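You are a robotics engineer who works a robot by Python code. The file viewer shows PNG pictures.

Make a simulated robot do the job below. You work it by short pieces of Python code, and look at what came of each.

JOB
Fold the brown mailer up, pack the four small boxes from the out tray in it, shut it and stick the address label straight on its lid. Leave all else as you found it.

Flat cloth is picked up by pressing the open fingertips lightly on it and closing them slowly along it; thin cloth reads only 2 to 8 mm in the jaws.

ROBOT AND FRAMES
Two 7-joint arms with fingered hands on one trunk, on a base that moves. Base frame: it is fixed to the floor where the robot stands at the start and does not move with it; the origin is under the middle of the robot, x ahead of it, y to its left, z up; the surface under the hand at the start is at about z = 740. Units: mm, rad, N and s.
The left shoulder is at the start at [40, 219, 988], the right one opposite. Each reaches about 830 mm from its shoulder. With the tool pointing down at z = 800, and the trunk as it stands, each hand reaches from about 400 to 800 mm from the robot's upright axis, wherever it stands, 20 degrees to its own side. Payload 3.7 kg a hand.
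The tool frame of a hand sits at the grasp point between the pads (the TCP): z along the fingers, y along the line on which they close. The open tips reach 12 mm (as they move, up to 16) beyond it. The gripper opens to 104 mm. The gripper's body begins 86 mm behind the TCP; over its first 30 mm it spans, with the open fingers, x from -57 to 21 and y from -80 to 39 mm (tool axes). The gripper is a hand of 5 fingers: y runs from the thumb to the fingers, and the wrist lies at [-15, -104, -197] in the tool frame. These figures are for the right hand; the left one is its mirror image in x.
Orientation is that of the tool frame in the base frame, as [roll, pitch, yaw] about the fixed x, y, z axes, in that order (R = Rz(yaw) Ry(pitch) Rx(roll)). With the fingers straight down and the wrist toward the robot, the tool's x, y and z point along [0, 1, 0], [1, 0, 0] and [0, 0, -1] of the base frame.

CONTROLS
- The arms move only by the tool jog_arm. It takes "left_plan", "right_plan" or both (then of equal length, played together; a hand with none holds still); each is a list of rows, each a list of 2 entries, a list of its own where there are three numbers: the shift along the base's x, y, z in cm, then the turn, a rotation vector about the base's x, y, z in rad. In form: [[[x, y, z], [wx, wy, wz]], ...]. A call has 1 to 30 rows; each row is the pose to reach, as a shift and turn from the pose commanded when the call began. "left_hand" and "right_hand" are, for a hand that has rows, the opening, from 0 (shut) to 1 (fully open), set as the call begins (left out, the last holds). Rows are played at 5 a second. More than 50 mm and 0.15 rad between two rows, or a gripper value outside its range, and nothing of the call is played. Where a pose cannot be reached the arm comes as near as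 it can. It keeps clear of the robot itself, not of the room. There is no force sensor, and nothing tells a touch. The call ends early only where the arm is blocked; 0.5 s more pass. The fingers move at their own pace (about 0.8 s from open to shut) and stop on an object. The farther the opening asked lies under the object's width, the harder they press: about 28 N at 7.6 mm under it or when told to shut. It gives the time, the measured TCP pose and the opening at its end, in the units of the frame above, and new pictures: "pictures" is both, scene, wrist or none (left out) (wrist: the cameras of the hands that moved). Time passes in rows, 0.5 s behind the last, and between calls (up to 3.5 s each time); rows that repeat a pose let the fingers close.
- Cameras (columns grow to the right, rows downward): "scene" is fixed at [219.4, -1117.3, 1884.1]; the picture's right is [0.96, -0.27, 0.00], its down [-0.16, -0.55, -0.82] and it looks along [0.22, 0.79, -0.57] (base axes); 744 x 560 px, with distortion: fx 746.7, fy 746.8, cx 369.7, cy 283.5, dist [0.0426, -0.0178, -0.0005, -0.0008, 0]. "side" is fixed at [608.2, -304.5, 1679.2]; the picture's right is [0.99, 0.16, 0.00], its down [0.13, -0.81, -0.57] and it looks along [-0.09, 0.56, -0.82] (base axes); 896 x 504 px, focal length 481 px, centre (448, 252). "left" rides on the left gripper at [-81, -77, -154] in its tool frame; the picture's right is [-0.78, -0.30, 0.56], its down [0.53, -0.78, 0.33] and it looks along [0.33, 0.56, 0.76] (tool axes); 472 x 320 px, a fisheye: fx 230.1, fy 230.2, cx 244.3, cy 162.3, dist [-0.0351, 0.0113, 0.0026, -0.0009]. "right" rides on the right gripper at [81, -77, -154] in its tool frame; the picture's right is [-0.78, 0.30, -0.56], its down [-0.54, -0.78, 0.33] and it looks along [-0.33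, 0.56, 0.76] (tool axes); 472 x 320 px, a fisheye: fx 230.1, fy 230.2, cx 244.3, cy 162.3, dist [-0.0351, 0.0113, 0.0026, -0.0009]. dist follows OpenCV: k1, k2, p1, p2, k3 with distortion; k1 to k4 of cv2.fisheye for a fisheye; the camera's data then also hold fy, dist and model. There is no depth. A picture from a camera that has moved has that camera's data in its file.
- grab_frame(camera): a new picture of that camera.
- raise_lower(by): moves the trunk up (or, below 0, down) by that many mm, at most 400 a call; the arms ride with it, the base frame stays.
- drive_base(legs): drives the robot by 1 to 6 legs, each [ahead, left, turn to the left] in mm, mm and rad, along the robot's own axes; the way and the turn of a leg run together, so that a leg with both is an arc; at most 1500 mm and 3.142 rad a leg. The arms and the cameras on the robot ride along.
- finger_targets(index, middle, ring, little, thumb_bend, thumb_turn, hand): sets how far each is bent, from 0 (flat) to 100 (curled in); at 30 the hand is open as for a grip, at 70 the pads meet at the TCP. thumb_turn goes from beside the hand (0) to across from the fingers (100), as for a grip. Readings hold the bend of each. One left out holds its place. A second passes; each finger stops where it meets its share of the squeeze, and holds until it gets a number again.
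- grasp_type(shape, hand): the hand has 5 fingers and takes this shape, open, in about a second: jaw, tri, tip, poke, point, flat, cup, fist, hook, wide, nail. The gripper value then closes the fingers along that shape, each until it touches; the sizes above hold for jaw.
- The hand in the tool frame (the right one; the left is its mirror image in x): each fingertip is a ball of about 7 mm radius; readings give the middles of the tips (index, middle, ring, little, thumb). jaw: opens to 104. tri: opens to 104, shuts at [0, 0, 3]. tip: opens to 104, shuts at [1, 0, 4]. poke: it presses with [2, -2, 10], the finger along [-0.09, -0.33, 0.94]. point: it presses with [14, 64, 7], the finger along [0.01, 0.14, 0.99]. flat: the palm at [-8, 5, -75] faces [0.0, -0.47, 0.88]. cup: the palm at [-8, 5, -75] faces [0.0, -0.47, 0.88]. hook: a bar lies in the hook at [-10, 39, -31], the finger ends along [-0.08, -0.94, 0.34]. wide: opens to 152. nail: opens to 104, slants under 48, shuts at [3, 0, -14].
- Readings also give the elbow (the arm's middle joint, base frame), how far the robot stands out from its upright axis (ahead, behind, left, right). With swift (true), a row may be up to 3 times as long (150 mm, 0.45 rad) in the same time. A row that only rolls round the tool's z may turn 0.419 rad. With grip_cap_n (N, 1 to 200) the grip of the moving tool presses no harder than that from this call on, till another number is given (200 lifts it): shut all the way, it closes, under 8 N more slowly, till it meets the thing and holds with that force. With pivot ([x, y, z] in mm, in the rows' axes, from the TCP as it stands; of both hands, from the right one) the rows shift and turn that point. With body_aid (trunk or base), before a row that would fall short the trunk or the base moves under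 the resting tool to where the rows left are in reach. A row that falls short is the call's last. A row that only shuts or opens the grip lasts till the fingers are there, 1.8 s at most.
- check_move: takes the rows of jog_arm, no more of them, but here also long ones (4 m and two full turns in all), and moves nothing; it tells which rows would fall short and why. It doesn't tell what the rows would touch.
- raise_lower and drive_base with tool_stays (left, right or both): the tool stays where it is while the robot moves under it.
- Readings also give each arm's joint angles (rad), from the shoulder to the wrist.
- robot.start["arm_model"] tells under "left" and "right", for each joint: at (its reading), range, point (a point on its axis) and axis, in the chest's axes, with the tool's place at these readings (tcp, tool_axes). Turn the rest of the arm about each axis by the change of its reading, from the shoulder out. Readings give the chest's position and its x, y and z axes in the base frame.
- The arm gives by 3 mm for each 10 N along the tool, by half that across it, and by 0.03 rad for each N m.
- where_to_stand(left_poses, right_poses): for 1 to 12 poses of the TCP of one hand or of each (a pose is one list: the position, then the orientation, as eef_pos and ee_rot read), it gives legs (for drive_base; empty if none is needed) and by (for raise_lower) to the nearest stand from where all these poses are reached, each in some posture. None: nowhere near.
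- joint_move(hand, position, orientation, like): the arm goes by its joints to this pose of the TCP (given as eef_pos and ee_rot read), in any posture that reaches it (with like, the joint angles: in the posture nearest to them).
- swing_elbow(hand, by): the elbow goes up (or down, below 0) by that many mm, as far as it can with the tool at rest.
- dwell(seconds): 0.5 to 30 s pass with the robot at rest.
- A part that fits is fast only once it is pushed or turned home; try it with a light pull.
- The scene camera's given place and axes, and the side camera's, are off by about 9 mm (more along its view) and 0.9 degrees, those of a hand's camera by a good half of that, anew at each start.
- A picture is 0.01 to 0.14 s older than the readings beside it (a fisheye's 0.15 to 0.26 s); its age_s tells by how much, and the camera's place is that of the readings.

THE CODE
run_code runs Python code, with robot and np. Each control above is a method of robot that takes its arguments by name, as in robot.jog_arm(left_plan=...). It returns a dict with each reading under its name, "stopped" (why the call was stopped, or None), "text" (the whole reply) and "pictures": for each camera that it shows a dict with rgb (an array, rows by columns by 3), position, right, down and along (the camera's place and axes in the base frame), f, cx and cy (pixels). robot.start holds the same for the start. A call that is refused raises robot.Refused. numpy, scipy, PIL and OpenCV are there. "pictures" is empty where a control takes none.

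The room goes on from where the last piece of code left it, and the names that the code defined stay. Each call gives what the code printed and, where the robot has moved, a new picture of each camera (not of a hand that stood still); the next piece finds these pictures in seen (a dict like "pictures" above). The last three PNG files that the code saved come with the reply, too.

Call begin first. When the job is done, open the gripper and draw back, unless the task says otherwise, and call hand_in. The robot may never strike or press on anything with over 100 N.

Request:
begin()

```text
The code runs in /workdir/runs/start0.
time_s: 0.0
left_eef_pos: [477.4, 296.7, 951.2]
left_ee_rot: [-3.14, 0.001, 1.573]
left_grip_width: 103.6
left_shape: jaw
left_bend: [30.0, 30.0, 30.0, 30.0, 30.0, 97.0]
left_fingertips: [[-6.1, 57.9, 3.1], [10.8, 58.9, 4.1], [29.1, 59.5, -0.1], [42.4, 57.2, -19.4], [-0.3, -59.5, 2.0]]
left_joint angles: [1.206, 0.878, -0.463, 1.936, 1.077, -1.944, 0.621]
left_elbow: [244.2, 459.2, 933.1]
right_eef_pos: [568.0, -175.8, 1008.4]
right_ee_rot: [-3.139, 0.0, 1.57]
right_grip_width: 103.8
right_shape: jaw
right_bend: [30.0, 30.0, 30.0, 30.0, 30.0, 97.0]
right_fingertips: [[6.1, 57.8, 2.6], [-11.6, 59.3, 3.7], [-28.1, 58.8, 0.2], [-42.9, 56.8, -18.9], [-0.2, -59.0, 2.5]]
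right_joint angles: [1.724, 0.583, -1.063, 1.491, -2.0, 1.74, -2.375]
right_elbow: [307.6, -377.8, 1041.2]
trunk travel left (down, up): [-225.0, 246.0]
robot x, y, heading: [-0.0, 0.1, -0.005]
stands out: [644.0, 427.0, 538.0, 457.0]
chest position: [2.6, 1.2, 986.9]
chest axes: [[1.0, 0.0, -0.0018], [0.0, 1.0, -0.0006], [0.0018, 0.0006, 1.0]]
at 0 s; pictures: scene, right, left, side
```

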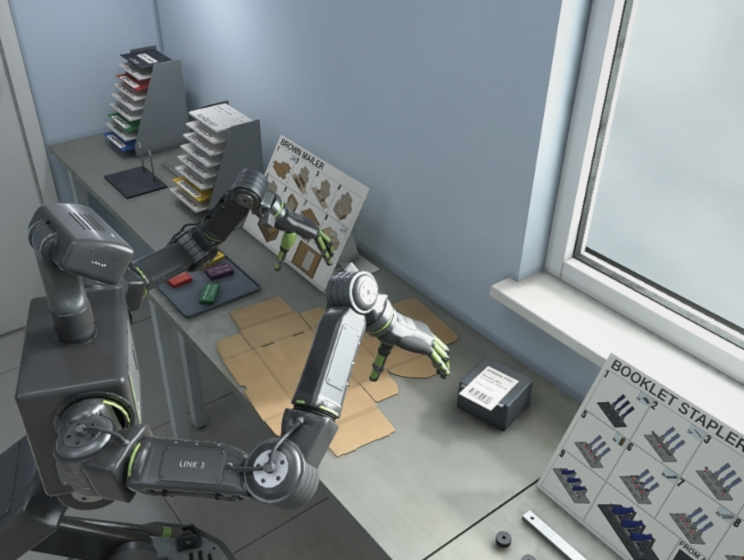

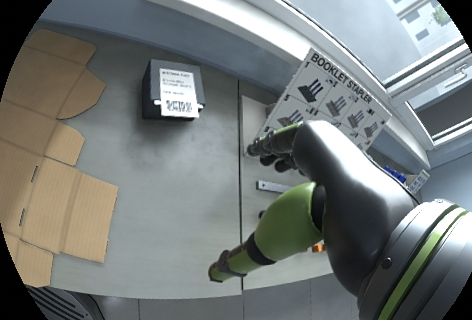

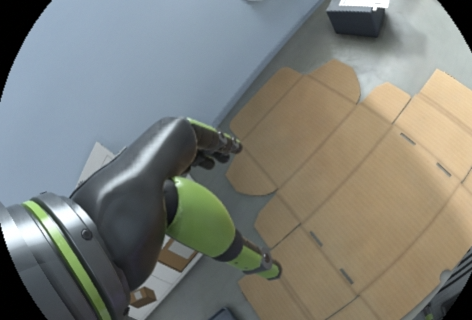

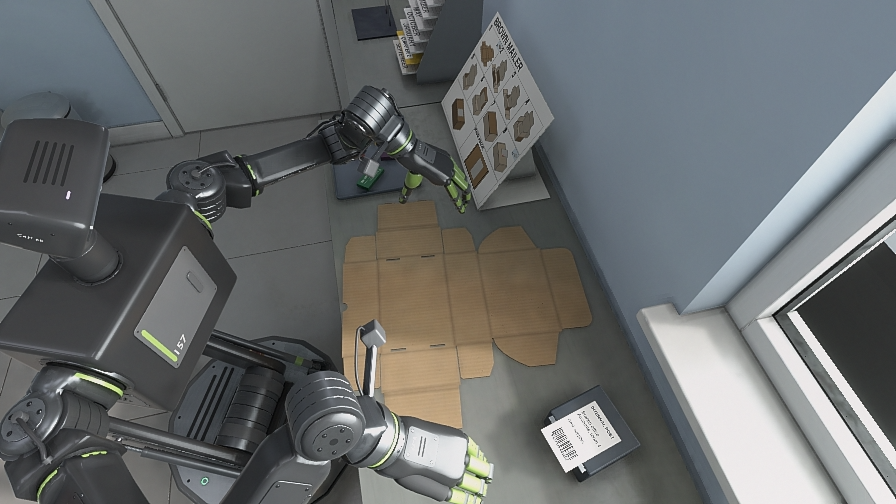

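```python
import numpy as np, cv2, json
from PIL import Image
st=robot.start
print(st.keys())
for k,v in st['pictures'].items():
    print(k,{a:(b if a!='rgb' else b.shape) for a,b in v.items()})
print(json.dumps(st['arm_model'],default=str))
def crop(p,box,s,name):
    im=Image.fromarray(p['rgb']).crop(box)
    im=im.resize((int(im.width*s),int(im.height*s)),Image.LANCZOS); im.save(name); return im
crop(st['pictures']['scene'],(230,120,390,310),6,'a.png')
crop(st['pictures']['side'],(320,170,660,500),3.2,'b.png')
```

```text
dict_keys(['stopped', 'text', 'time_s', 'left_eef_pos', 'left_ee_rot', 'left_grip_width', 'left_shape', 'left_bend', 'left_fingertips', 'left_joint angles', 'left_elbow', 'right_eef_pos', 'right_ee_rot', 'right_grip_width', 'right_shape', 'right_bend', 'right_fingertips', 'right_joint angles', 'right_elbow', 'trunk travel left (down, up)', 'robot x, y, heading', 'stands out', 'chest position', 'chest axes', 'pictures', 'arm_model'])
scene {'position': array([  219.4, -1117.3,  1884.1]), 'right': array([ 0.962, -0.273,  0.   ]), 'down': array([-0.1551, -0.5465, -0.823 ]), 'along': array([ 0.2246,  0.7917, -0.5681]), 'f': 746.7, 'cx': 369.7, 'cy': 283.5, 'fy': 746.8, 'dist': array([ 0.0426, -0.0178, -0.0005, -0.0008,  0.    ]), 'model': 'radial', 'age_s': 0.095, 'rgb': (560, 744, 3)}
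right {'position': array([ 492. ,  -94.4, 1162.1]), 'right': array([ 0.2969, -0.7762,  0.5564]), 'down': array([-0.7778, -0.5345, -0.3306]), 'along': array([ 0.5539, -0.3347, -0.7624]), 'f': 230.1, 'cx': 244.3, 'cy': 162.3, 'fy': 230.2, 'dist': array([-0.0351,  0.0113,  0.0026, -0.0009]), 'model': 'fisheye', 'age_s': 0.195, 'rgb': (320, 472, 3)}
left {'position': array([ 400.7,  216.1, 1105.1]), 'right': array([-0.2952, -0.777 , -0.556 ]), 'down': array([-0.7772,  0.5338, -0.3333]), 'along': array([ 0.5557,  0.3338, -0.7614]), 'f': 230.1, 'cx': 244.3, 'cy': 162.3, 'fy': 230.2, 'dist': array([-0.0351,  0.0113,  0.0026, -0.0009]), 'model': 'fisheye', 'age_s': 0.21, 'rgb': (320, 472, 3)}
side {'position': array([ 608.2, -304.5, 1679.2]), 'right': array([0.9869, 0.1615, 0.    ]), 'down': array([ 0.1333, -0.8141, -0.5652]), 'along': array([-0.0913,  0.5577, -0.825 ]), 'f': 481.3, 'cx': 448.0, 'cy': 252.0, 'age_s': 0.119, 'rgb': (504, 896, 3)}
{"left": {"at": [1.2055, 0.87755, -0.46216, 1.93592, 1.07704, -1.94447, 0.62151], "range": [[-1.15192, 2.96706], [-0.40143, 2.56563], [-2.56563, 2.56563], [0.03491, 2.51327], [-2.86234, 2.86234], [-2.00713, 2.00713], [-3.00197, 3.00197]], "point": [[38.3, 150.0, 0.7], [38.3, 218.6, 0.8], [95.1, 291.8, -20.8], [240.5, 456.9, -56.9], [292.1, 418.5, 14.1], [368.5, 310.7, 163.1], [401.7, 310.8, 119.3]], "axis": [[0.0, -1.0, -0.0006], [0.3555, -0.0005, 0.9347], [-0.5973, -0.7693, 0.2268], [0.485, -0.5716, -0.6618], [-0.3833, 0.5413, -0.7484], [-0.4624, -0.8139, -0.3518], [-0.6045, -0.001, 0.7966]], "slides": [false, false, false, false, false, false, false], "tcp": [473.6, 295.9, -33.8], "tool_axes": [[-0.0018, 1.0, -0.0001], [1.0, 0.0018, 0.0033], [0.0033, -0.0001, -1.0]]}, "right": {"at": [1.72491, 0.58242, -1.06308, 1.49016, -1.99945, 1.74027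, -2.37592], "range": [[-1.15192, 2.96706], [-0.40143, 2.56563], [-2.56563, 2.56563], [0.03491, 2.51327], [-2.86234, 2.86234], [-2.00713, 2.00713], [-3.00197, 3.00197]], "point": [[38.3, -151.2, 0.6], [38.3, -219.7, 0.5], [116.8, -272.1, 12.8], [307.9, -379.6, 52.6], [367.3, -327.8, 107.2], [459.8, -191.8, 219.4], [493.0, -191.8, 175.6]], "axis": [[0.0, -1.0, -0.0006], [0.1552, 0.0006, -0.9879], [0.825, -0.5501, 0.1293], [-0.3998, -0.4065, 0.8216], [0.4646, 0.6828, 0.5639], [-0.5526, 0.7211, -0.418], [0.6037, 0.0006, -0.7972]], "slides": [false, false, false, false, false, false, false], "tcp": [564.7, -176.7, 22.4], "tool_axes": [[-0.0001, 1.0, 0.0006], [1.0, 0.0001, 0.0024], [0.0024, 0.0006, -1.0]]}}
at 0 s; pictures: a.png, b.png
```

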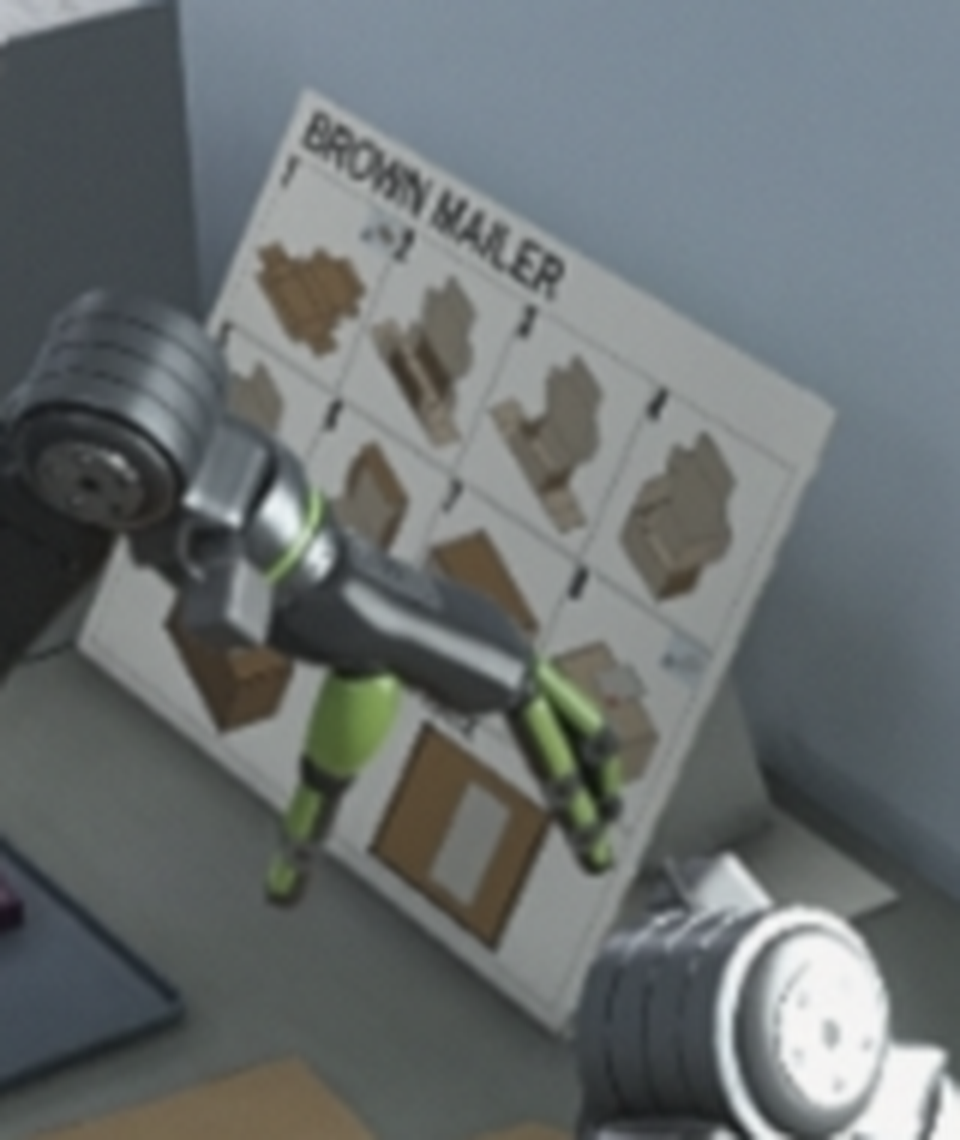

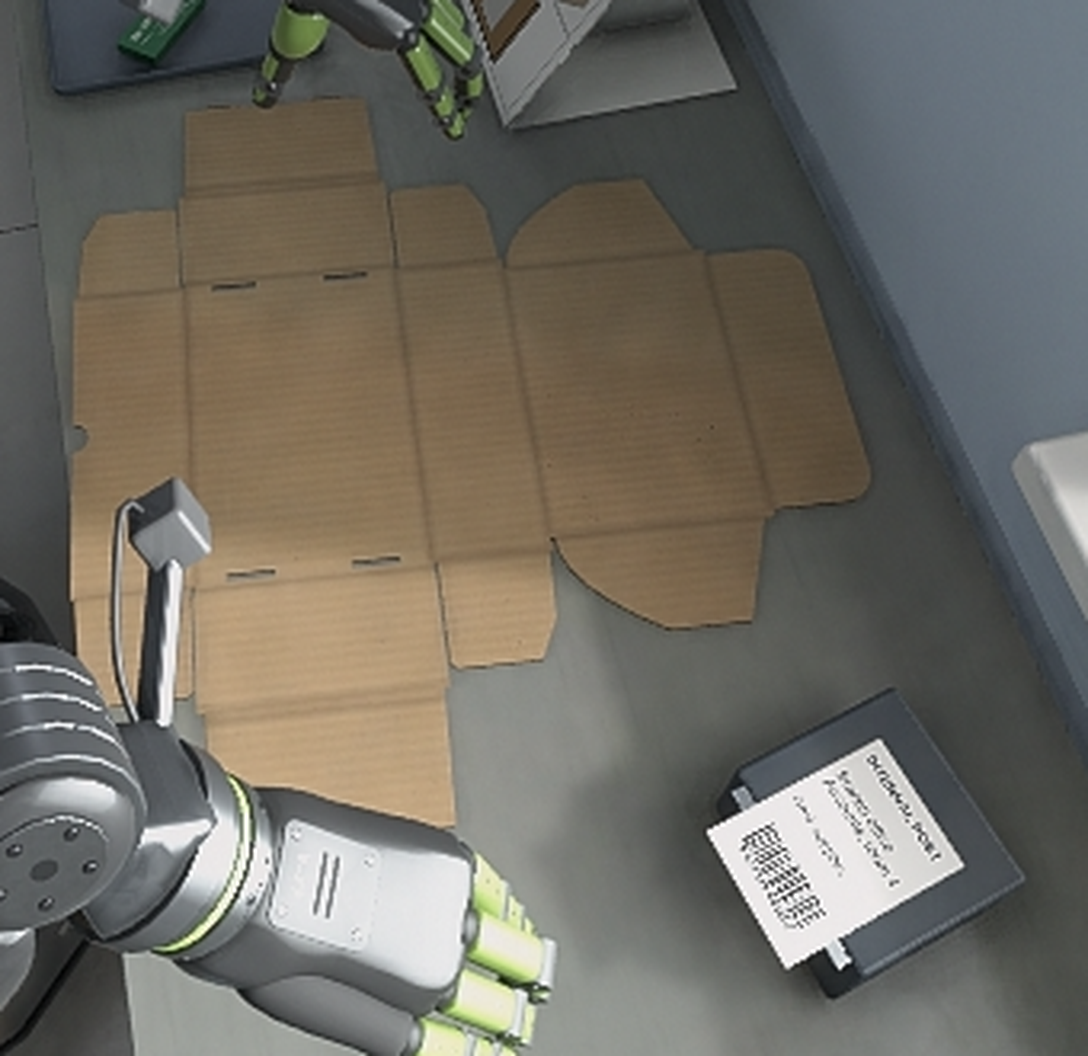

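```python
from scipy.spatial.transform import Rotation as Rot, Slerp
from scipy.optimize import least_squares
from PIL import ImageDraw
np.set_printoptions(precision=1,suppress=True,linewidth=160)
def camR(p):
    M=np.array([p['right'],p['down'],p['along']],float)
    U,S,Vt=np.linalg.svd(M); return U@Vt
def proj(p,X):
    X=np.atleast_2d(np.array(X,float)); c=(X-p['position'])@camR(p).T
    m=p.get('model'); fx=p['f']; fy=p.get('fy',fx)
    if m=='fisheye':
        r=np.hypot(c[:,0],c[:,1]); th=np.arctan2(r,c[:,2]); k=p['dist']
        td=th*(1+k[0]*th**2+k[1]*th**4+k[2]*th**6+k[3]*th**8)
        x=c[:,0]/np.maximum(r,1e-9)*td; y=c[:,1]/np.maximum(r,1e-9)*td
    else:
        x=c[:,0]/c[:,2]; y=c[:,1]/c[:,2]
        if m=='radial':
            k1,k2,p1,p2,k3=p['dist']; r2=x*x+y*y; g=1+k1*r2+k2*r2**2+k3*r2**3
            x,y=x*g+2*p1*x*y+p2*(r2+2*x*x), y*g+p1*(r2+2*y*y)+2*p2*x*y
    return np.c_[fx*x+p['cx'],fy*y+p['cy']]
def ray(p,uv):
    uv=np.atleast_2d(np.array(uv,float)); m=p.get('model'); fx=p['f']; fy=p.get('fy',fx)
    x=(uv[:,0]-p['cx'])/fx; y=(uv[:,1]-p['cy'])/fy
    if m=='fisheye':
        td=np.hypot(x,y); th=td.copy(); k=p['dist']
        for _ in range(20): th=td/(1+k[0]*th**2+k[1]*th**4+k[2]*th**6+k[3]*th**8)
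        d=np.c_[x/np.maximum(td,1e-9)*np.sin(th),y/np.maximum(td,1e-9)*np.sin(th),np.cos(th)]
    else:
        if m=='radial':
            k1,k2,p1,p2,k3=p['dist']; x0,y0=x.copy(),y.copy()
            for _ in range(20):
                r2=x*x+y*y; g=1+k1*r2+k2*r2**2+k3*r2**3
                x,y=(x0-2*p1*x*y-p2*(r2+2*x*x))/g,(y0-p1*(r2+2*y*y)-2*p2*x*y)/g
        d=np.c_[x,y,np.ones_like(x)]; d/=np.linalg.norm(d,axis=1)[:,None]
    return d@camR(p)
def onz(p,uv,z):
    d=ray(p,uv); t=(z-p['position'][2])/d[:,2]; return p['position']+d*t[:,None]
def tri(obs):
    A=np.zeros((3,3)); b=np.zeros(3)
    for p,uv in obs:
        d=ray(p,uv)[0]; M=np.eye(3)-np.outer(d,d); A+=M; b+=M@p['position']
    X=np.linalg.solve(A,b); return X,[proj(p,X)[0]-np.array(uv) for p,uv in obs]
def ortho(p,x0,x1,y0,y1,z,s=2,name=None,grid=50):
    # picture: up = +x, left = +y
    xs=np.arange(x1,x0,-1/s); ys=np.arange(y1,y0,-1/s)
    X,Y=np.meshgrid(xs,ys,indexing='ij'); uv=proj(p,np.c_[X.ravel(),Y.ravel(),np.full(X.size,z)]).reshape(*X.shape,2).astype(np.float32)
    im=cv2.remap(p['rgb'],uv[...,0],uv[...,1],cv2.INTER_CUBIC); im=Image.fromarray(im)
    if grid:
        d=ImageDraw.Draw(im)
        for x in range(int(np.ceil(x0/grid)*grid),int(x1),grid):
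            d.text((2,(x1-x)*s-5),str(x),fill=(255,255,0))
            for y in range(int(np.ceil(y0/grid)*grid),int(y1),grid):
                u,v=(y1-y)*s,(x1-x)*s; d.line([u-3,v,u+3,v],fill=(0,255,255)); d.line([u,v-3,u,v+3],fill=(0,255,255))
        for y in range(int(np.ceil(y0/grid)*grid),int(y1),grid): d.text(((y1-y)*s-8,2),str(y),fill=(255,255,0))
    if name: im.save(name)
    return im
P0=st['pictures']
ortho(P0['side'],300,900,-400,600,740,1.4,'a.png')
ortho(P0['scene'],300,900,-400,800,740,1.2,'b.png')
for nm,a,b in [('cardTL',(281,135),(498,13)),('cardTR',(369,188),(553,120)),('cardBR',(324,292),(478,209)),('cardBL',(243,227),(442,102))]:
    print(nm,tri([(P0['scene'],a),(P0['side'],b)]))
```

```text
cardTL (array([536. , 959. , 979.6]), [array([0.6, 0.9]), array([-0.4, -1.2])])
cardTR (array([694.5, 545.2, 986.8]), [array([1.9, 1.2]), array([-1.8, -2.1])])
cardBR (array([552.6, 490.9, 722.6]), [array([1.7, 0.9]), array([-1.4, -1.4])])
cardBL (array([390.5, 897.2, 720.6]), [array([1.1, 1.1]), array([-0.7, -1.3])])
at 0 s; pictures: a.png, b.png
```

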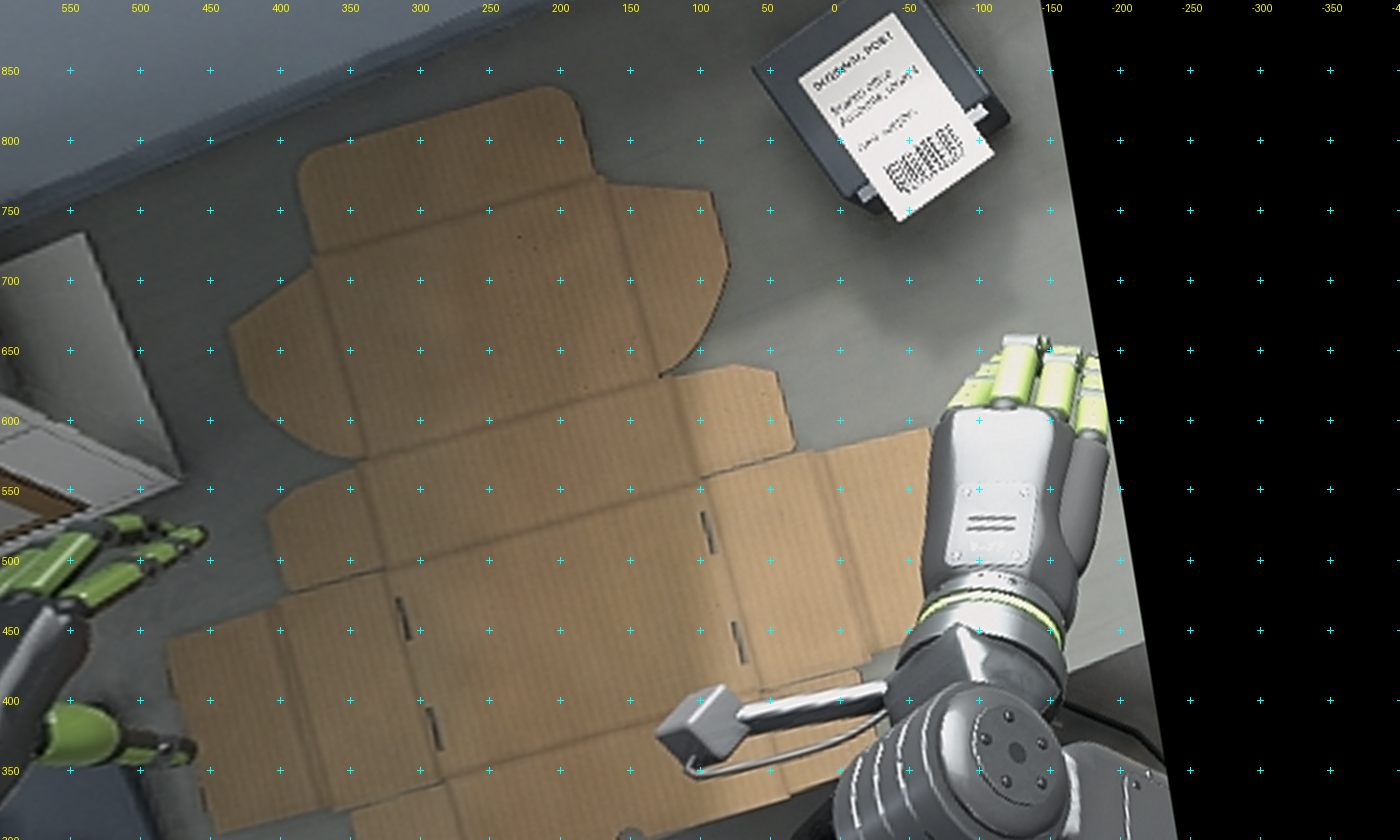

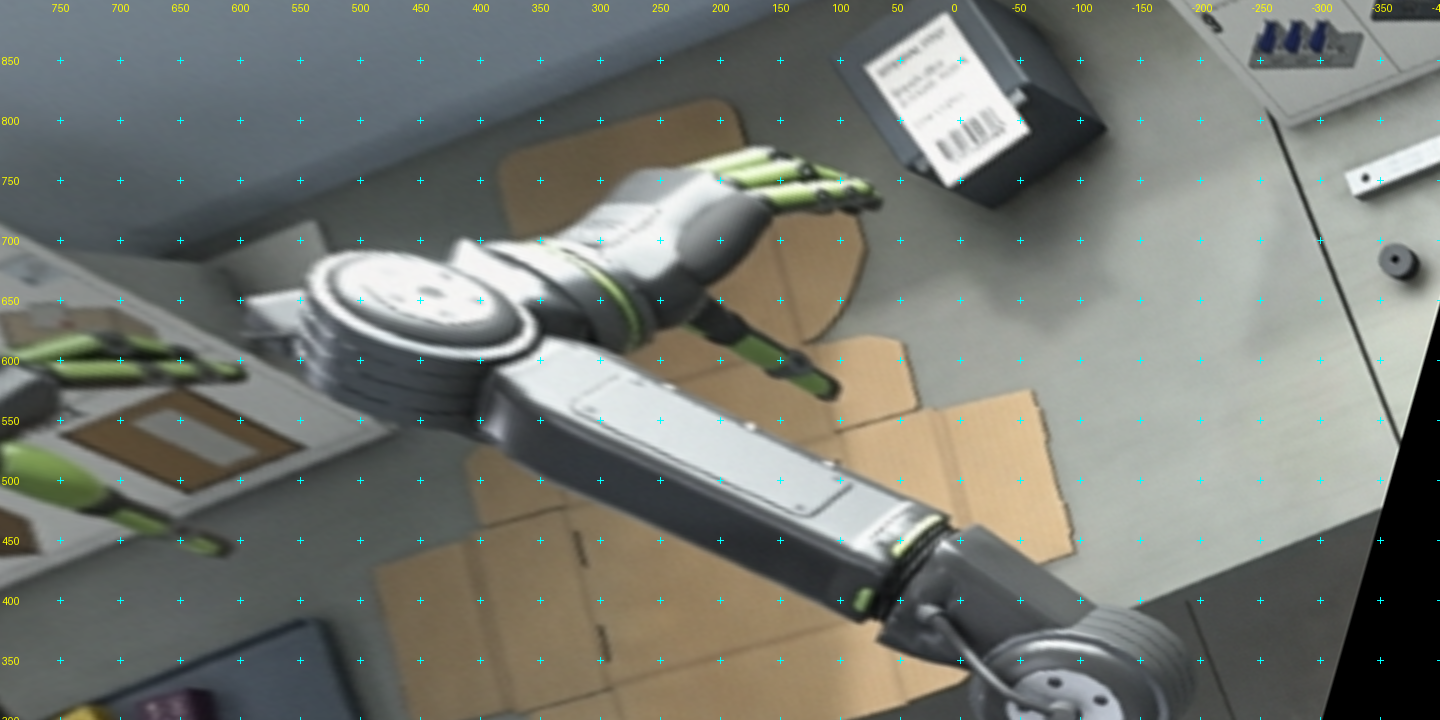

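```python
S={'r':st}
def rpy2R(e): return Rot.from_euler('xyz',e).as_matrix()
def R2rpy(R): return Rot.from_matrix(R).as_euler('xyz')
def rv(v): return Rot.from_rotvec(np.array(v,float)).as_matrix()
def Rz(a): return rv([0,0,np.radians(a)])
def Ry(a): return rv([0,np.radians(a),0])
def Rx(a): return rv([np.radians(a),0,0])
RD=np.array([[0,1,0],[1,0,0],[0,0,-1]],float)
def meas(h,r=None):
    r=r or S['r']; return np.array(r[h+'_eef_pos'],float),rpy2R(r[h+'_ee_rot'])
cmd={h:meas(h) for h in('left','right')}
def sync(h=None):
    for k in ([h] if h else ['left','right']): cmd[k]=meas(k)
def upd(r):
    S['r']=r
    if r.get('stopped'): print('STOPPED:',r['stopped'])
    return r
def ang(Ra,Rb): return np.linalg.norm(Rot.from_matrix(Rb@Ra.T).as_rotvec())
def interp(a,b,n):
    w=Rot.from_matrix(b[1]@a[1].T).as_rotvec()
    return [(a[0]+(b[0]-a[0])*i/n, rv(w*i/n)@a[1]) for i in range(1,n+1)]
def nsteps(a,b,step,astep): return max(1,int(np.ceil(max(np.linalg.norm(b[0]-a[0])/step,ang(a[1],b[1])/astep)-1e-9)))
def torows(h,poses):
    p0,R0=cmd[h]
    return [[((p-p0)/10).tolist(),Rot.from_matrix(R@R0.T).as_rotvec().tolist()] for p,R in poses]
def play(L=None,R=None,lg=None,rg=None,**kw):
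    n=len(L if L is not None else R); i=0
    while i<n:
        a=dict(kw)
        if L is not None:
            a['left_plan']=torows('left',L[i:i+30])
            if lg is not None: a['left_hand']=lg
        if R is not None:
            a['right_plan']=torows('right',R[i:i+30])
            if rg is not None: a['right_hand']=rg
        r=upd(robot.jog_arm(**a)); j=min(n,i+30)-1
        if r['stopped']:
            if L is not None: sync('left')
            if R is not None: sync('right')
            print(r['text'][:600]); return False
        if L is not None: cmd['left']=L[j]
        if R is not None: cmd['right']=R[j]
        i+=30
    return True
def norm_wp(h,w,prev):
    if w is None: return prev
    if isinstance(w,tuple): return (np.array(w[0],float) if w[0] is not None else prev[0], w[1] if w[1] is not None else prev[1])
    return (np.array(w,float),prev[1])
def path(L=None,R=None,step=35,astep=0.12):
    n=len(L if L is not None else R); out={'left':[],'right':[]}; cur=dict(cmd)
    for i in range(n):
        tg={}
        if L is not None: tg['left']=norm_wp('left',L[i],cur['left'])
        if R is not None: tg['right']=norm_wp('right',R[i],cur['right'])
        k=max(nsteps(cur[h],tg[h],step,astep) for h in tg)
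        for h in tg: out[h]+=interp(cur[h],tg[h],k); cur[h]=tg[h]
    return (out['left'] if L is not None else None),(out['right'] if R is not None else None)
def go(L=None,R=None,step=35,astep=0.12,quiet=False,**kw):
    a,b=path(L,R,step,astep); ok=play(a,b,**kw)
    if not quiet: rep(*([h for h,x in(('left',L),('right',R)) if x is not None]))
    return ok
def rep(*hs):
    r=S['r']
    for h in hs or('left','right'):
        p,Rm=meas(h)
        print(h,'pos',p,'err',p-cmd[h][0],'rerr(deg)',np.degrees(Rot.from_matrix(Rm@cmd[h][1].T).as_rotvec()),'w',r[h+'_grip_width'],'q',r[h+'_joint angles'],'elb',r[h+'_elbow'])
def chk(L=None,R=None,step=45,astep=0.14):
    a={}
    for h,W in(('left',L),('right',R)):
        if W is not None:
            cur=cmd[h]; ps=[]
            for w in W: cur=norm_wp(h,w,cur); ps.append(cur)
            a[h+'_plan']=torows(h,ps)
    r=robot.check_move(**a); print(r['text']); return r
CAM={}
for h in('left','right'):
    p,Rm=meas(h,st); c=P0[h]
    CAM[h]=(Rm.T@(c['position']-p),Rm.T@camR(c).T)
    print(h,CAM[h][0],np.round(CAM[h][1].T,3).tolist())
def lookpose(h,campos,target,uv,Rnear):
    c=dict(P0[h]); c['right'],c['down'],c['along']=np.eye(3); dc=ray(c,uv)[0]; dt=CAM[h][1]@dc
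    dw=np.array(target,float)-campos; dw/=np.linalg.norm(dw); a=Rnear@dt
    ax=np.cross(a,dw); Rm=rv(ax/np.linalg.norm(ax)*np.arccos(a@dw))@Rnear
    return np.array(campos)-Rm@CAM[h][0],Rm
tp=lookpose('left',np.array([300,600,1040.]),[545,720,850],(310,125),Rz(45)@RD)
print(tp[0],np.round(tp[1],2).tolist(),np.degrees(R2rpy(tp[1])))
chk(L=[tp])
```

```text
left [ -80.6  -77.1 -153.7] [[-0.776, -0.296, 0.557], [0.536, -0.775, 0.334], [0.333, 0.558, 0.76]]
right [  81.3  -76.5 -153.5] [[-0.776, 0.296, -0.557], [-0.535, -0.777, 0.333], [-0.334, 0.556, 0.761]]
[373.6 714.9 908. ] [[-0.54, 0.75, 0.39], [0.82, 0.57, 0.03], [-0.2, 0.33, -0.92]] [160.1  11.5 123.4]
every row is in reach
left fingertips at the last pose, as now bent (base frame): [[420.0, 743.0, 927.0], [412.0, 758.0, 923.0], [402.0, 772.0, 924.0], [384.0, 782.0, 937.0], [329.0, 681.0, 888.0]]
at 0 s; pictures: scene, side
```

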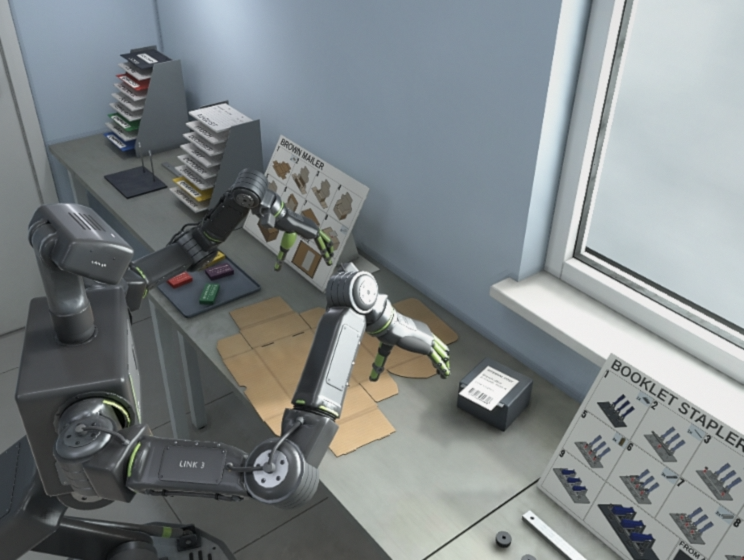

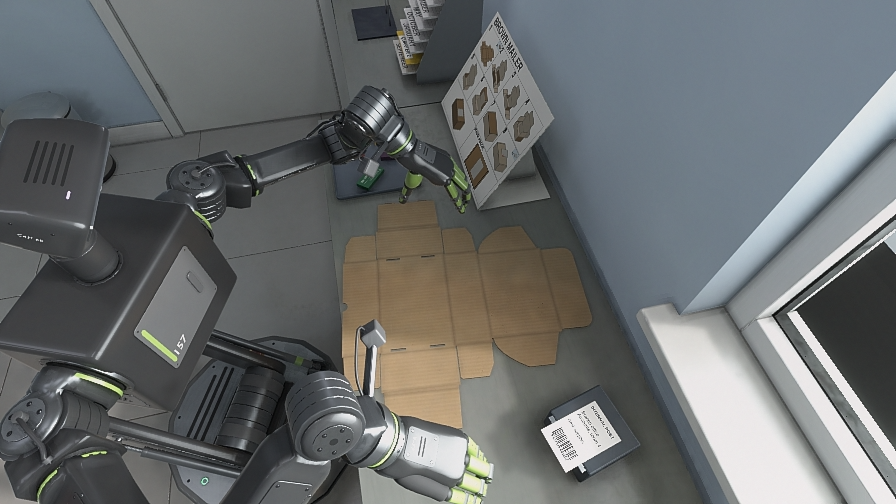

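```python
go(L=[((400,450,1000),None),tp])
def grab(c):
    r=robot.grab_frame(camera=c); return r['pictures'][c]
p=grab('left')
def persp(p,target,fov,size,name,up=(0,0,1),asp=1.0):
    f=size/2/np.tan(np.radians(fov/2)); z=np.array(target,float)-p['position']; z/=np.linalg.norm(z)
    x=np.cross(z,up); x/=np.linalg.norm(x); y=np.cross(z,x); H=int(size*asp)
    u,v=np.meshgrid(np.arange(size)-size/2,np.arange(H)-H/2)
    D=z*f+u[...,None]*x+v[...,None]*y
    uv=proj(p,p['position']+D.reshape(-1,3)).reshape(H,size,2).astype(np.float32)
    im=Image.fromarray(cv2.remap(p['rgb'],uv[...,0],uv[...,1],cv2.INTER_CUBIC))
    if name: im.save(name)
    return im
persp(p,[545,720,850],90,1200,'a.png')
```

```text
left pos [372.8 714.  910.4] err [-0.8 -0.9  2.4] rerr(deg) [-0.  -0.  -0.2] w 103.8 q [1.176, 1.946, -1.152, 1.491, 1.663, -0.623, 0.291] elb [-44.9, 520.5, 1036.5]
at 4 s; pictures: scene, left, side, a.png
```

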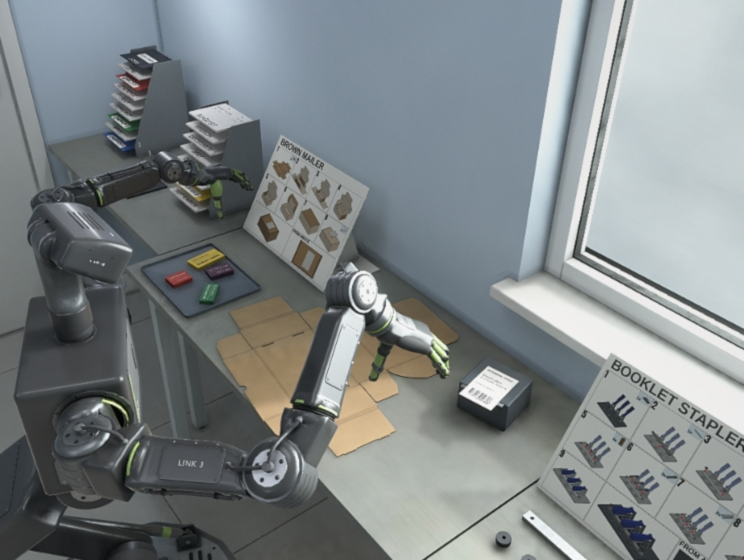

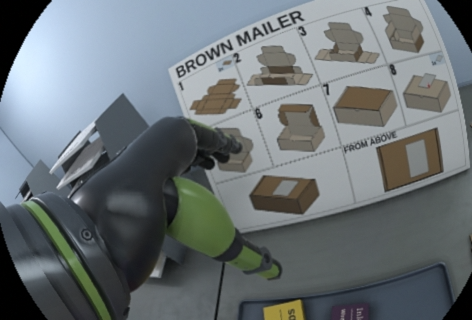

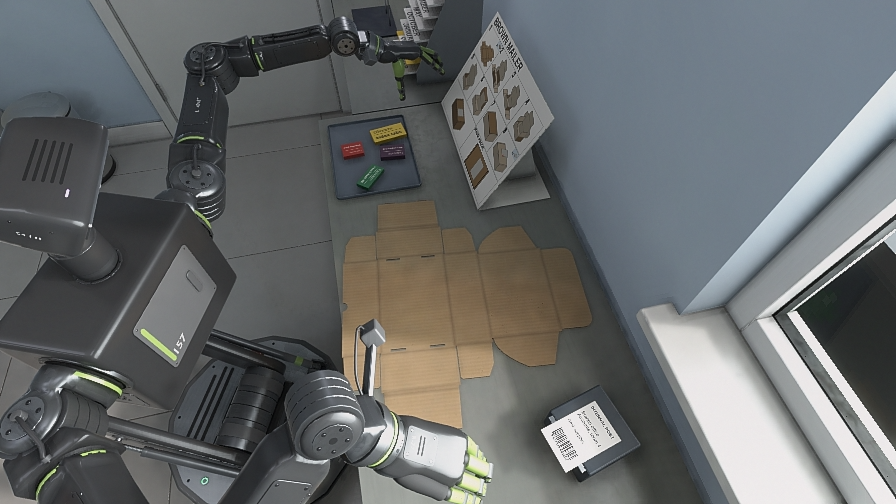

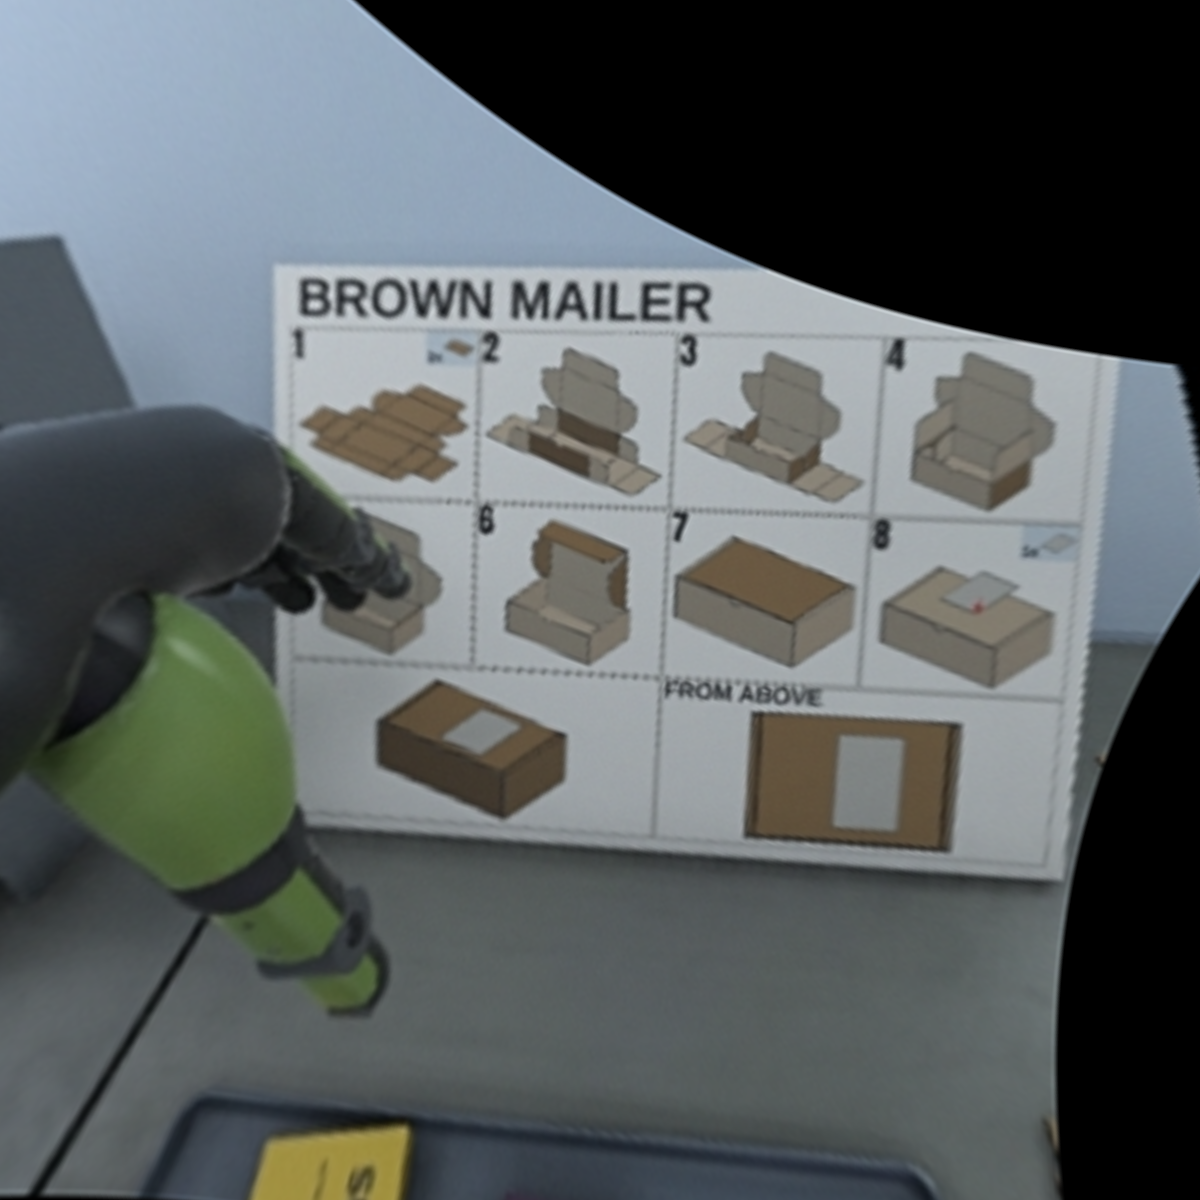

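```python
cardpics=[p]
cTL,cTR,cBR,cBL=np.array([536,959,990.]),np.array([694.5,545,997]),np.array([552.6,491,735]),np.array([390.5,897,735])
cn=np.cross(cBR-cBL,cTL-cBL); cn/=np.linalg.norm(cn); print(np.round(cn,2))
def cardpt(u,v): return cBL+(cBR-cBL)*u+(cTL-cBL)*v
t=cardpt(0.3,0.62); tp=lookpose('left',t+cn*260+np.array([0,-20,40]),t,(300,110),cmd['left'][1])
print(tp[0],(tp[0]+tp[1]@[20,65,10]-cBL)@cn)
go(L=[tp]); p=grab('left'); cardpics.append(p); persp(p,t,75,1100,'a.png')
t=cardpt(0.72,0.25); tp=lookpose('left',t+cn*240+np.array([0,0,50]),t,(300,130),cmd['left'][1])
print(tp[0],(tp[0]+tp[1]@[20,65,10]-cBL)@cn,tp[0]+tp[1]@[0,-60,10])
```

```text
[-0.8 -0.3  0.5]
[383.7 817.4 924. ] 79.6622062091292
left pos [382.4 816.4 924.6] err [-1.3 -1.   0.6] rerr(deg) [-0.1 -0.1 -0.1] w 103.8 q [1.412, 1.445, -0.684, 0.595, 1.377, -1.169, -0.304] elb [94.3, 530.4, 995.7]
[427.8 638.9 827.8] 48.35220861164659 [382.4 605.6 804.8]
at 5 s; pictures: scene, left, side, a.png
```

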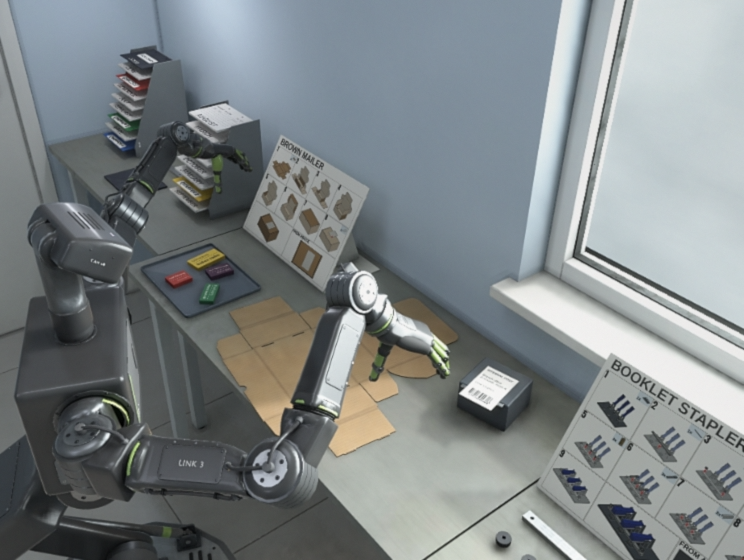

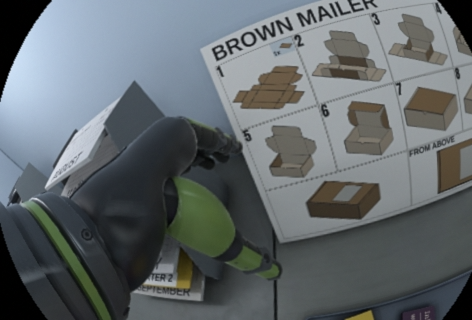

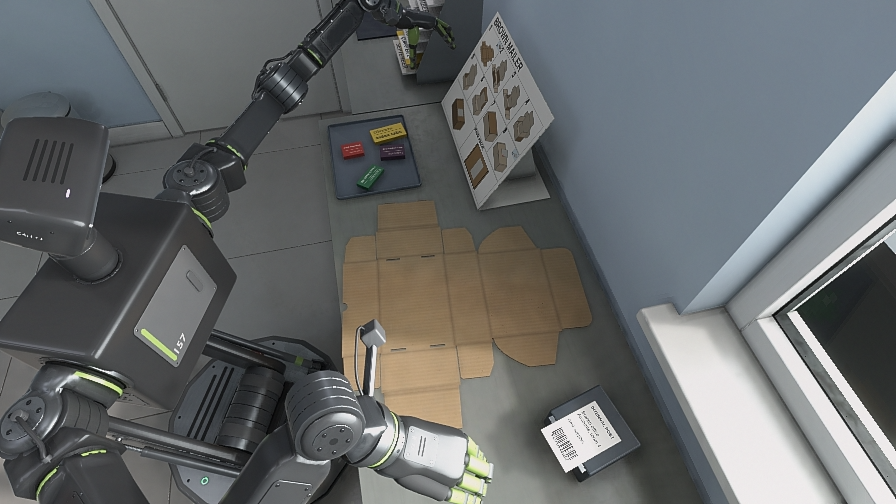

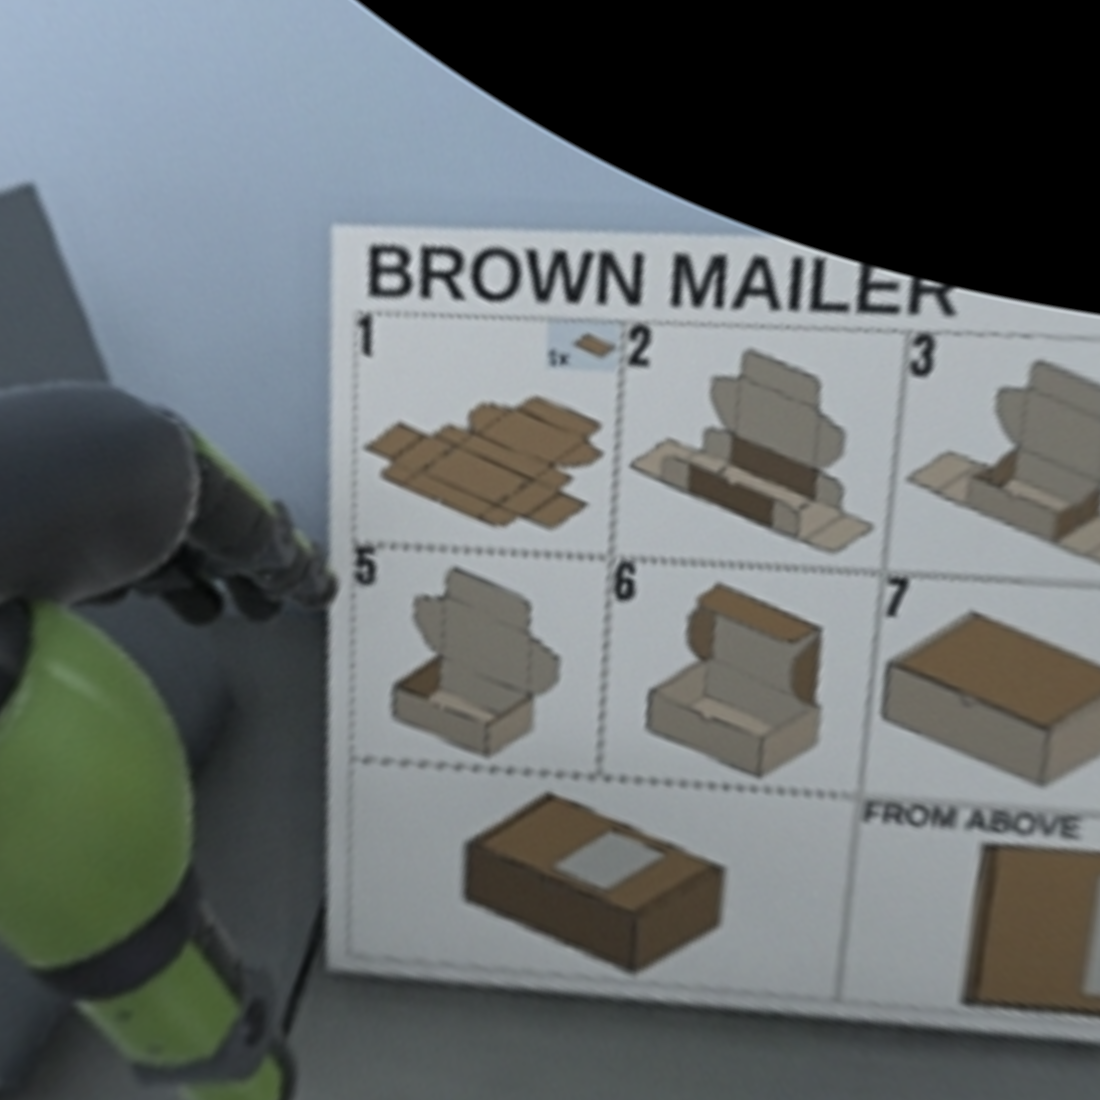

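```python
t=cardpt(0.75,0.3); tp=lookpose('left',t+cn*255+np.array([0,0,50]),t,(290,140),cmd['left'][1])
print(tp[0],(tp[0]+tp[1]@[20,65,10]-cBL)@cn,tp[0]+tp[1]@[0,-60,10])
go(L=[((370,700,930),None),tp]); p=grab('left'); cardpics.append(p); persp(p,t,70,1100,'a.png')
```

```text
[438.8 618.8 850.3] 57.52578777616419 [393.1 587.  825.8]
left pos [435.3 617.7 850.1] err [-3.5 -1.1 -0.2] rerr(deg) [-0.1  0.2  0.1] w 103.8 q [1.075, 1.833, -1.162, 1.639, 1.557, -0.55, 0.525] elb [-11.0, 528.9, 1025.7]
at 7 s; pictures: scene, left, side, a.png
```

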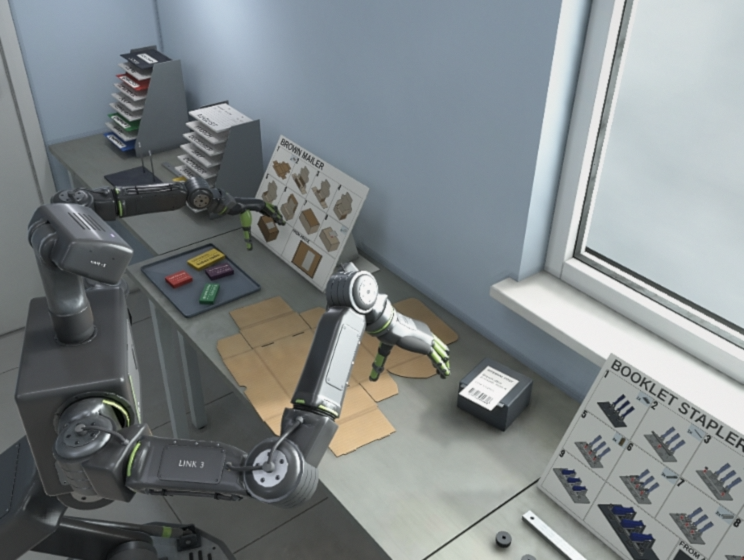

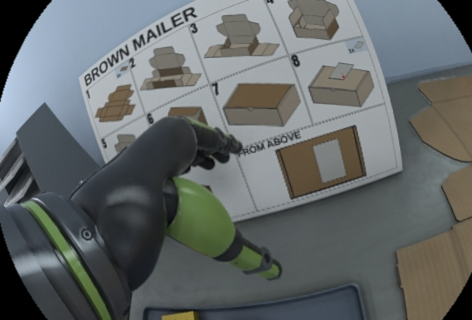

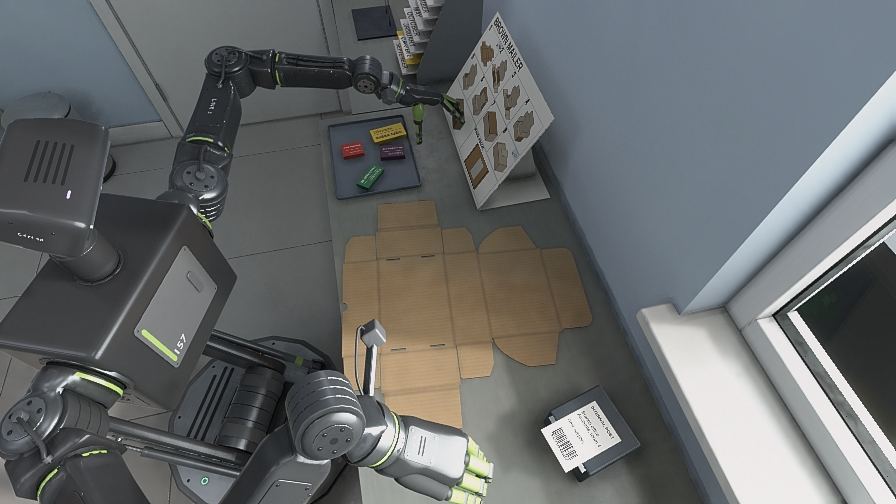

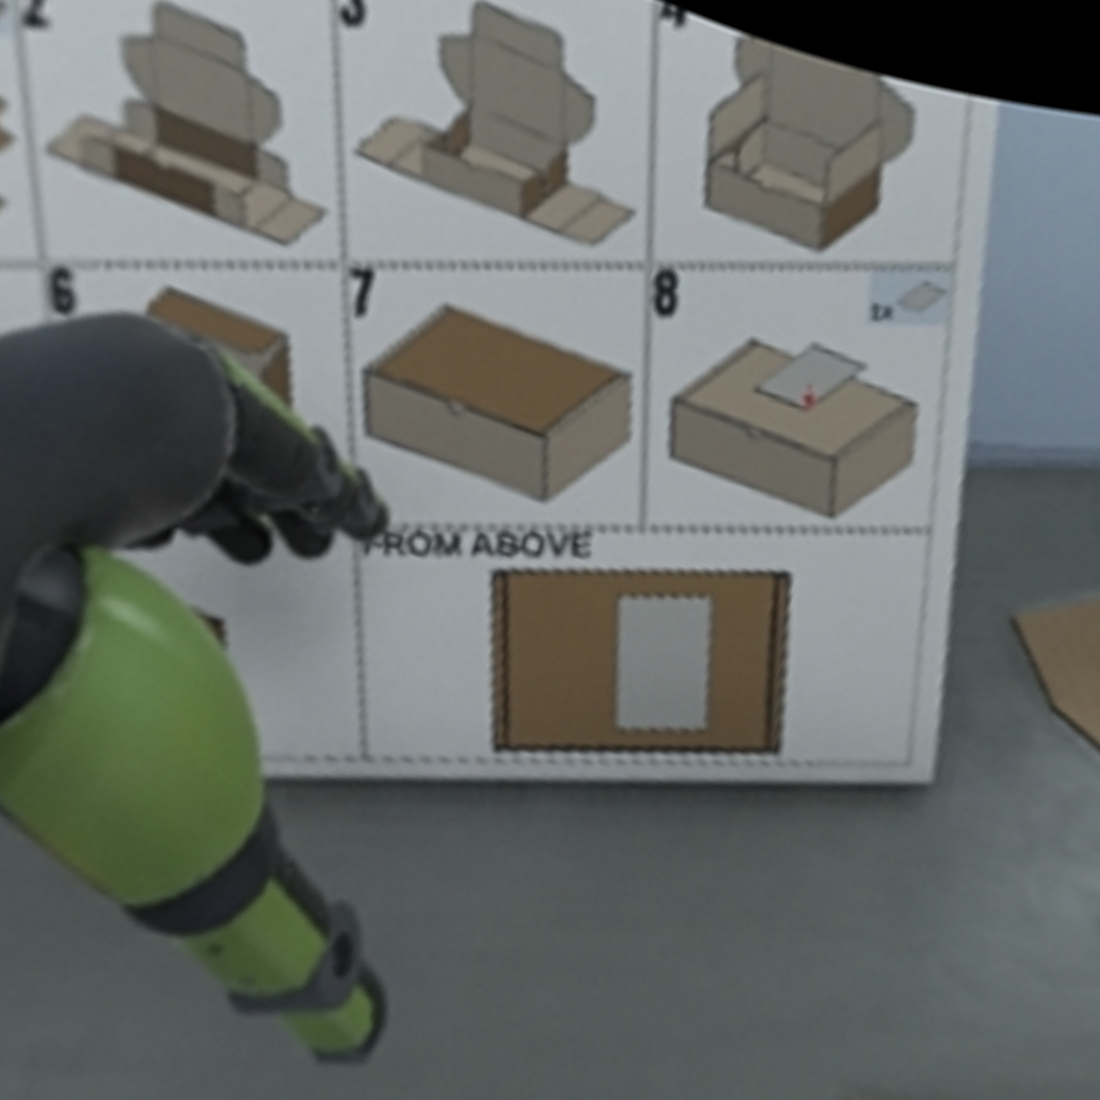

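```python
AM=st['arm_model']
def chest(r=None):
    r=r or S['r']; A=np.array(r['chest axes'],float).T; U,_,Vt=np.linalg.svd(A); return np.array(r['chest position'],float),U@Vt
def fk(h,q,ch=None,full=False):
    m=AM[h]; ch=ch or chest(); Rm=np.eye(3); t=np.zeros(3); pts=[]; axs=[]
    for i in range(7):
        p=np.array(m['point'][i]); a=np.array(m['axis'][i]); a=a/np.linalg.norm(a)
        pts.append(Rm@p+t); axs.append(Rm@a)
        Ri=rv(a*(q[i]-m['at'][i])); t=t+Rm@(p-Ri@p); Rm=Rm@Ri
    T=np.array(m['tool_axes']).T
    P=ch[0]+ch[1]@(Rm@np.array(m['tcp'])+t); RR=ch[1]@Rm@T
    if full: return P,RR,ch[0]+np.array(pts)@ch[1].T,np.array(axs)@ch[1].T
    return P,RR
for h in('left','right'):
    P,RR=fk(h,S['r'][h+'_joint angles']); print(P,meas(h)[0],np.degrees(ang(RR,meas(h)[1])))
go(L=[((380,560,960),None),((420,380,1000),RD)])
r=upd(robot.raise_lower(by=150)); sync(); rep()
print(r['chest position'],r['robot x, y, heading'],r['stands out'])
```

```text
[435.3 617.5 852.1] [435.3 617.7 850.1] 0.20970099957759492
[ 567.  -175.5 1009.3] [ 567.5 -174.1 1008.4] 0.1855565739688694
left pos [ 418.5  379.1 1000.5] err [-1.5 -0.9  0.5] rerr(deg) [ 0.  -0.   0.1] w 103.8 q [1.288, 1.206, -0.44, 1.92, 1.365, -1.883, 0.508] elb [162.9, 509.9, 977.7]
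left pos [ 419.   380.6 1150.6] err [0. 0. 0.] rerr(deg) [0. 0. 0.] w 103.8 q [1.311, 1.213, -0.461, 1.916, 1.375, -1.88, 0.508] elb [160.2, 513.1, 1126.1]
right pos [ 568.6 -175.4 1156.5] err [0. 0. 0.] rerr(deg) [0. 0. 0.] w 103.8 q [1.723, 0.588, -1.073, 1.497, -1.997, 1.733, -2.37] elb [310.0, -380.6, 1193.2]
[2.2, 1.7, 1140.8] [-0.0, 0.1, -0.005] [645.0, 357.0, 589.0, 458.0]
at 12 s; pictures: scene, right, left, side
```

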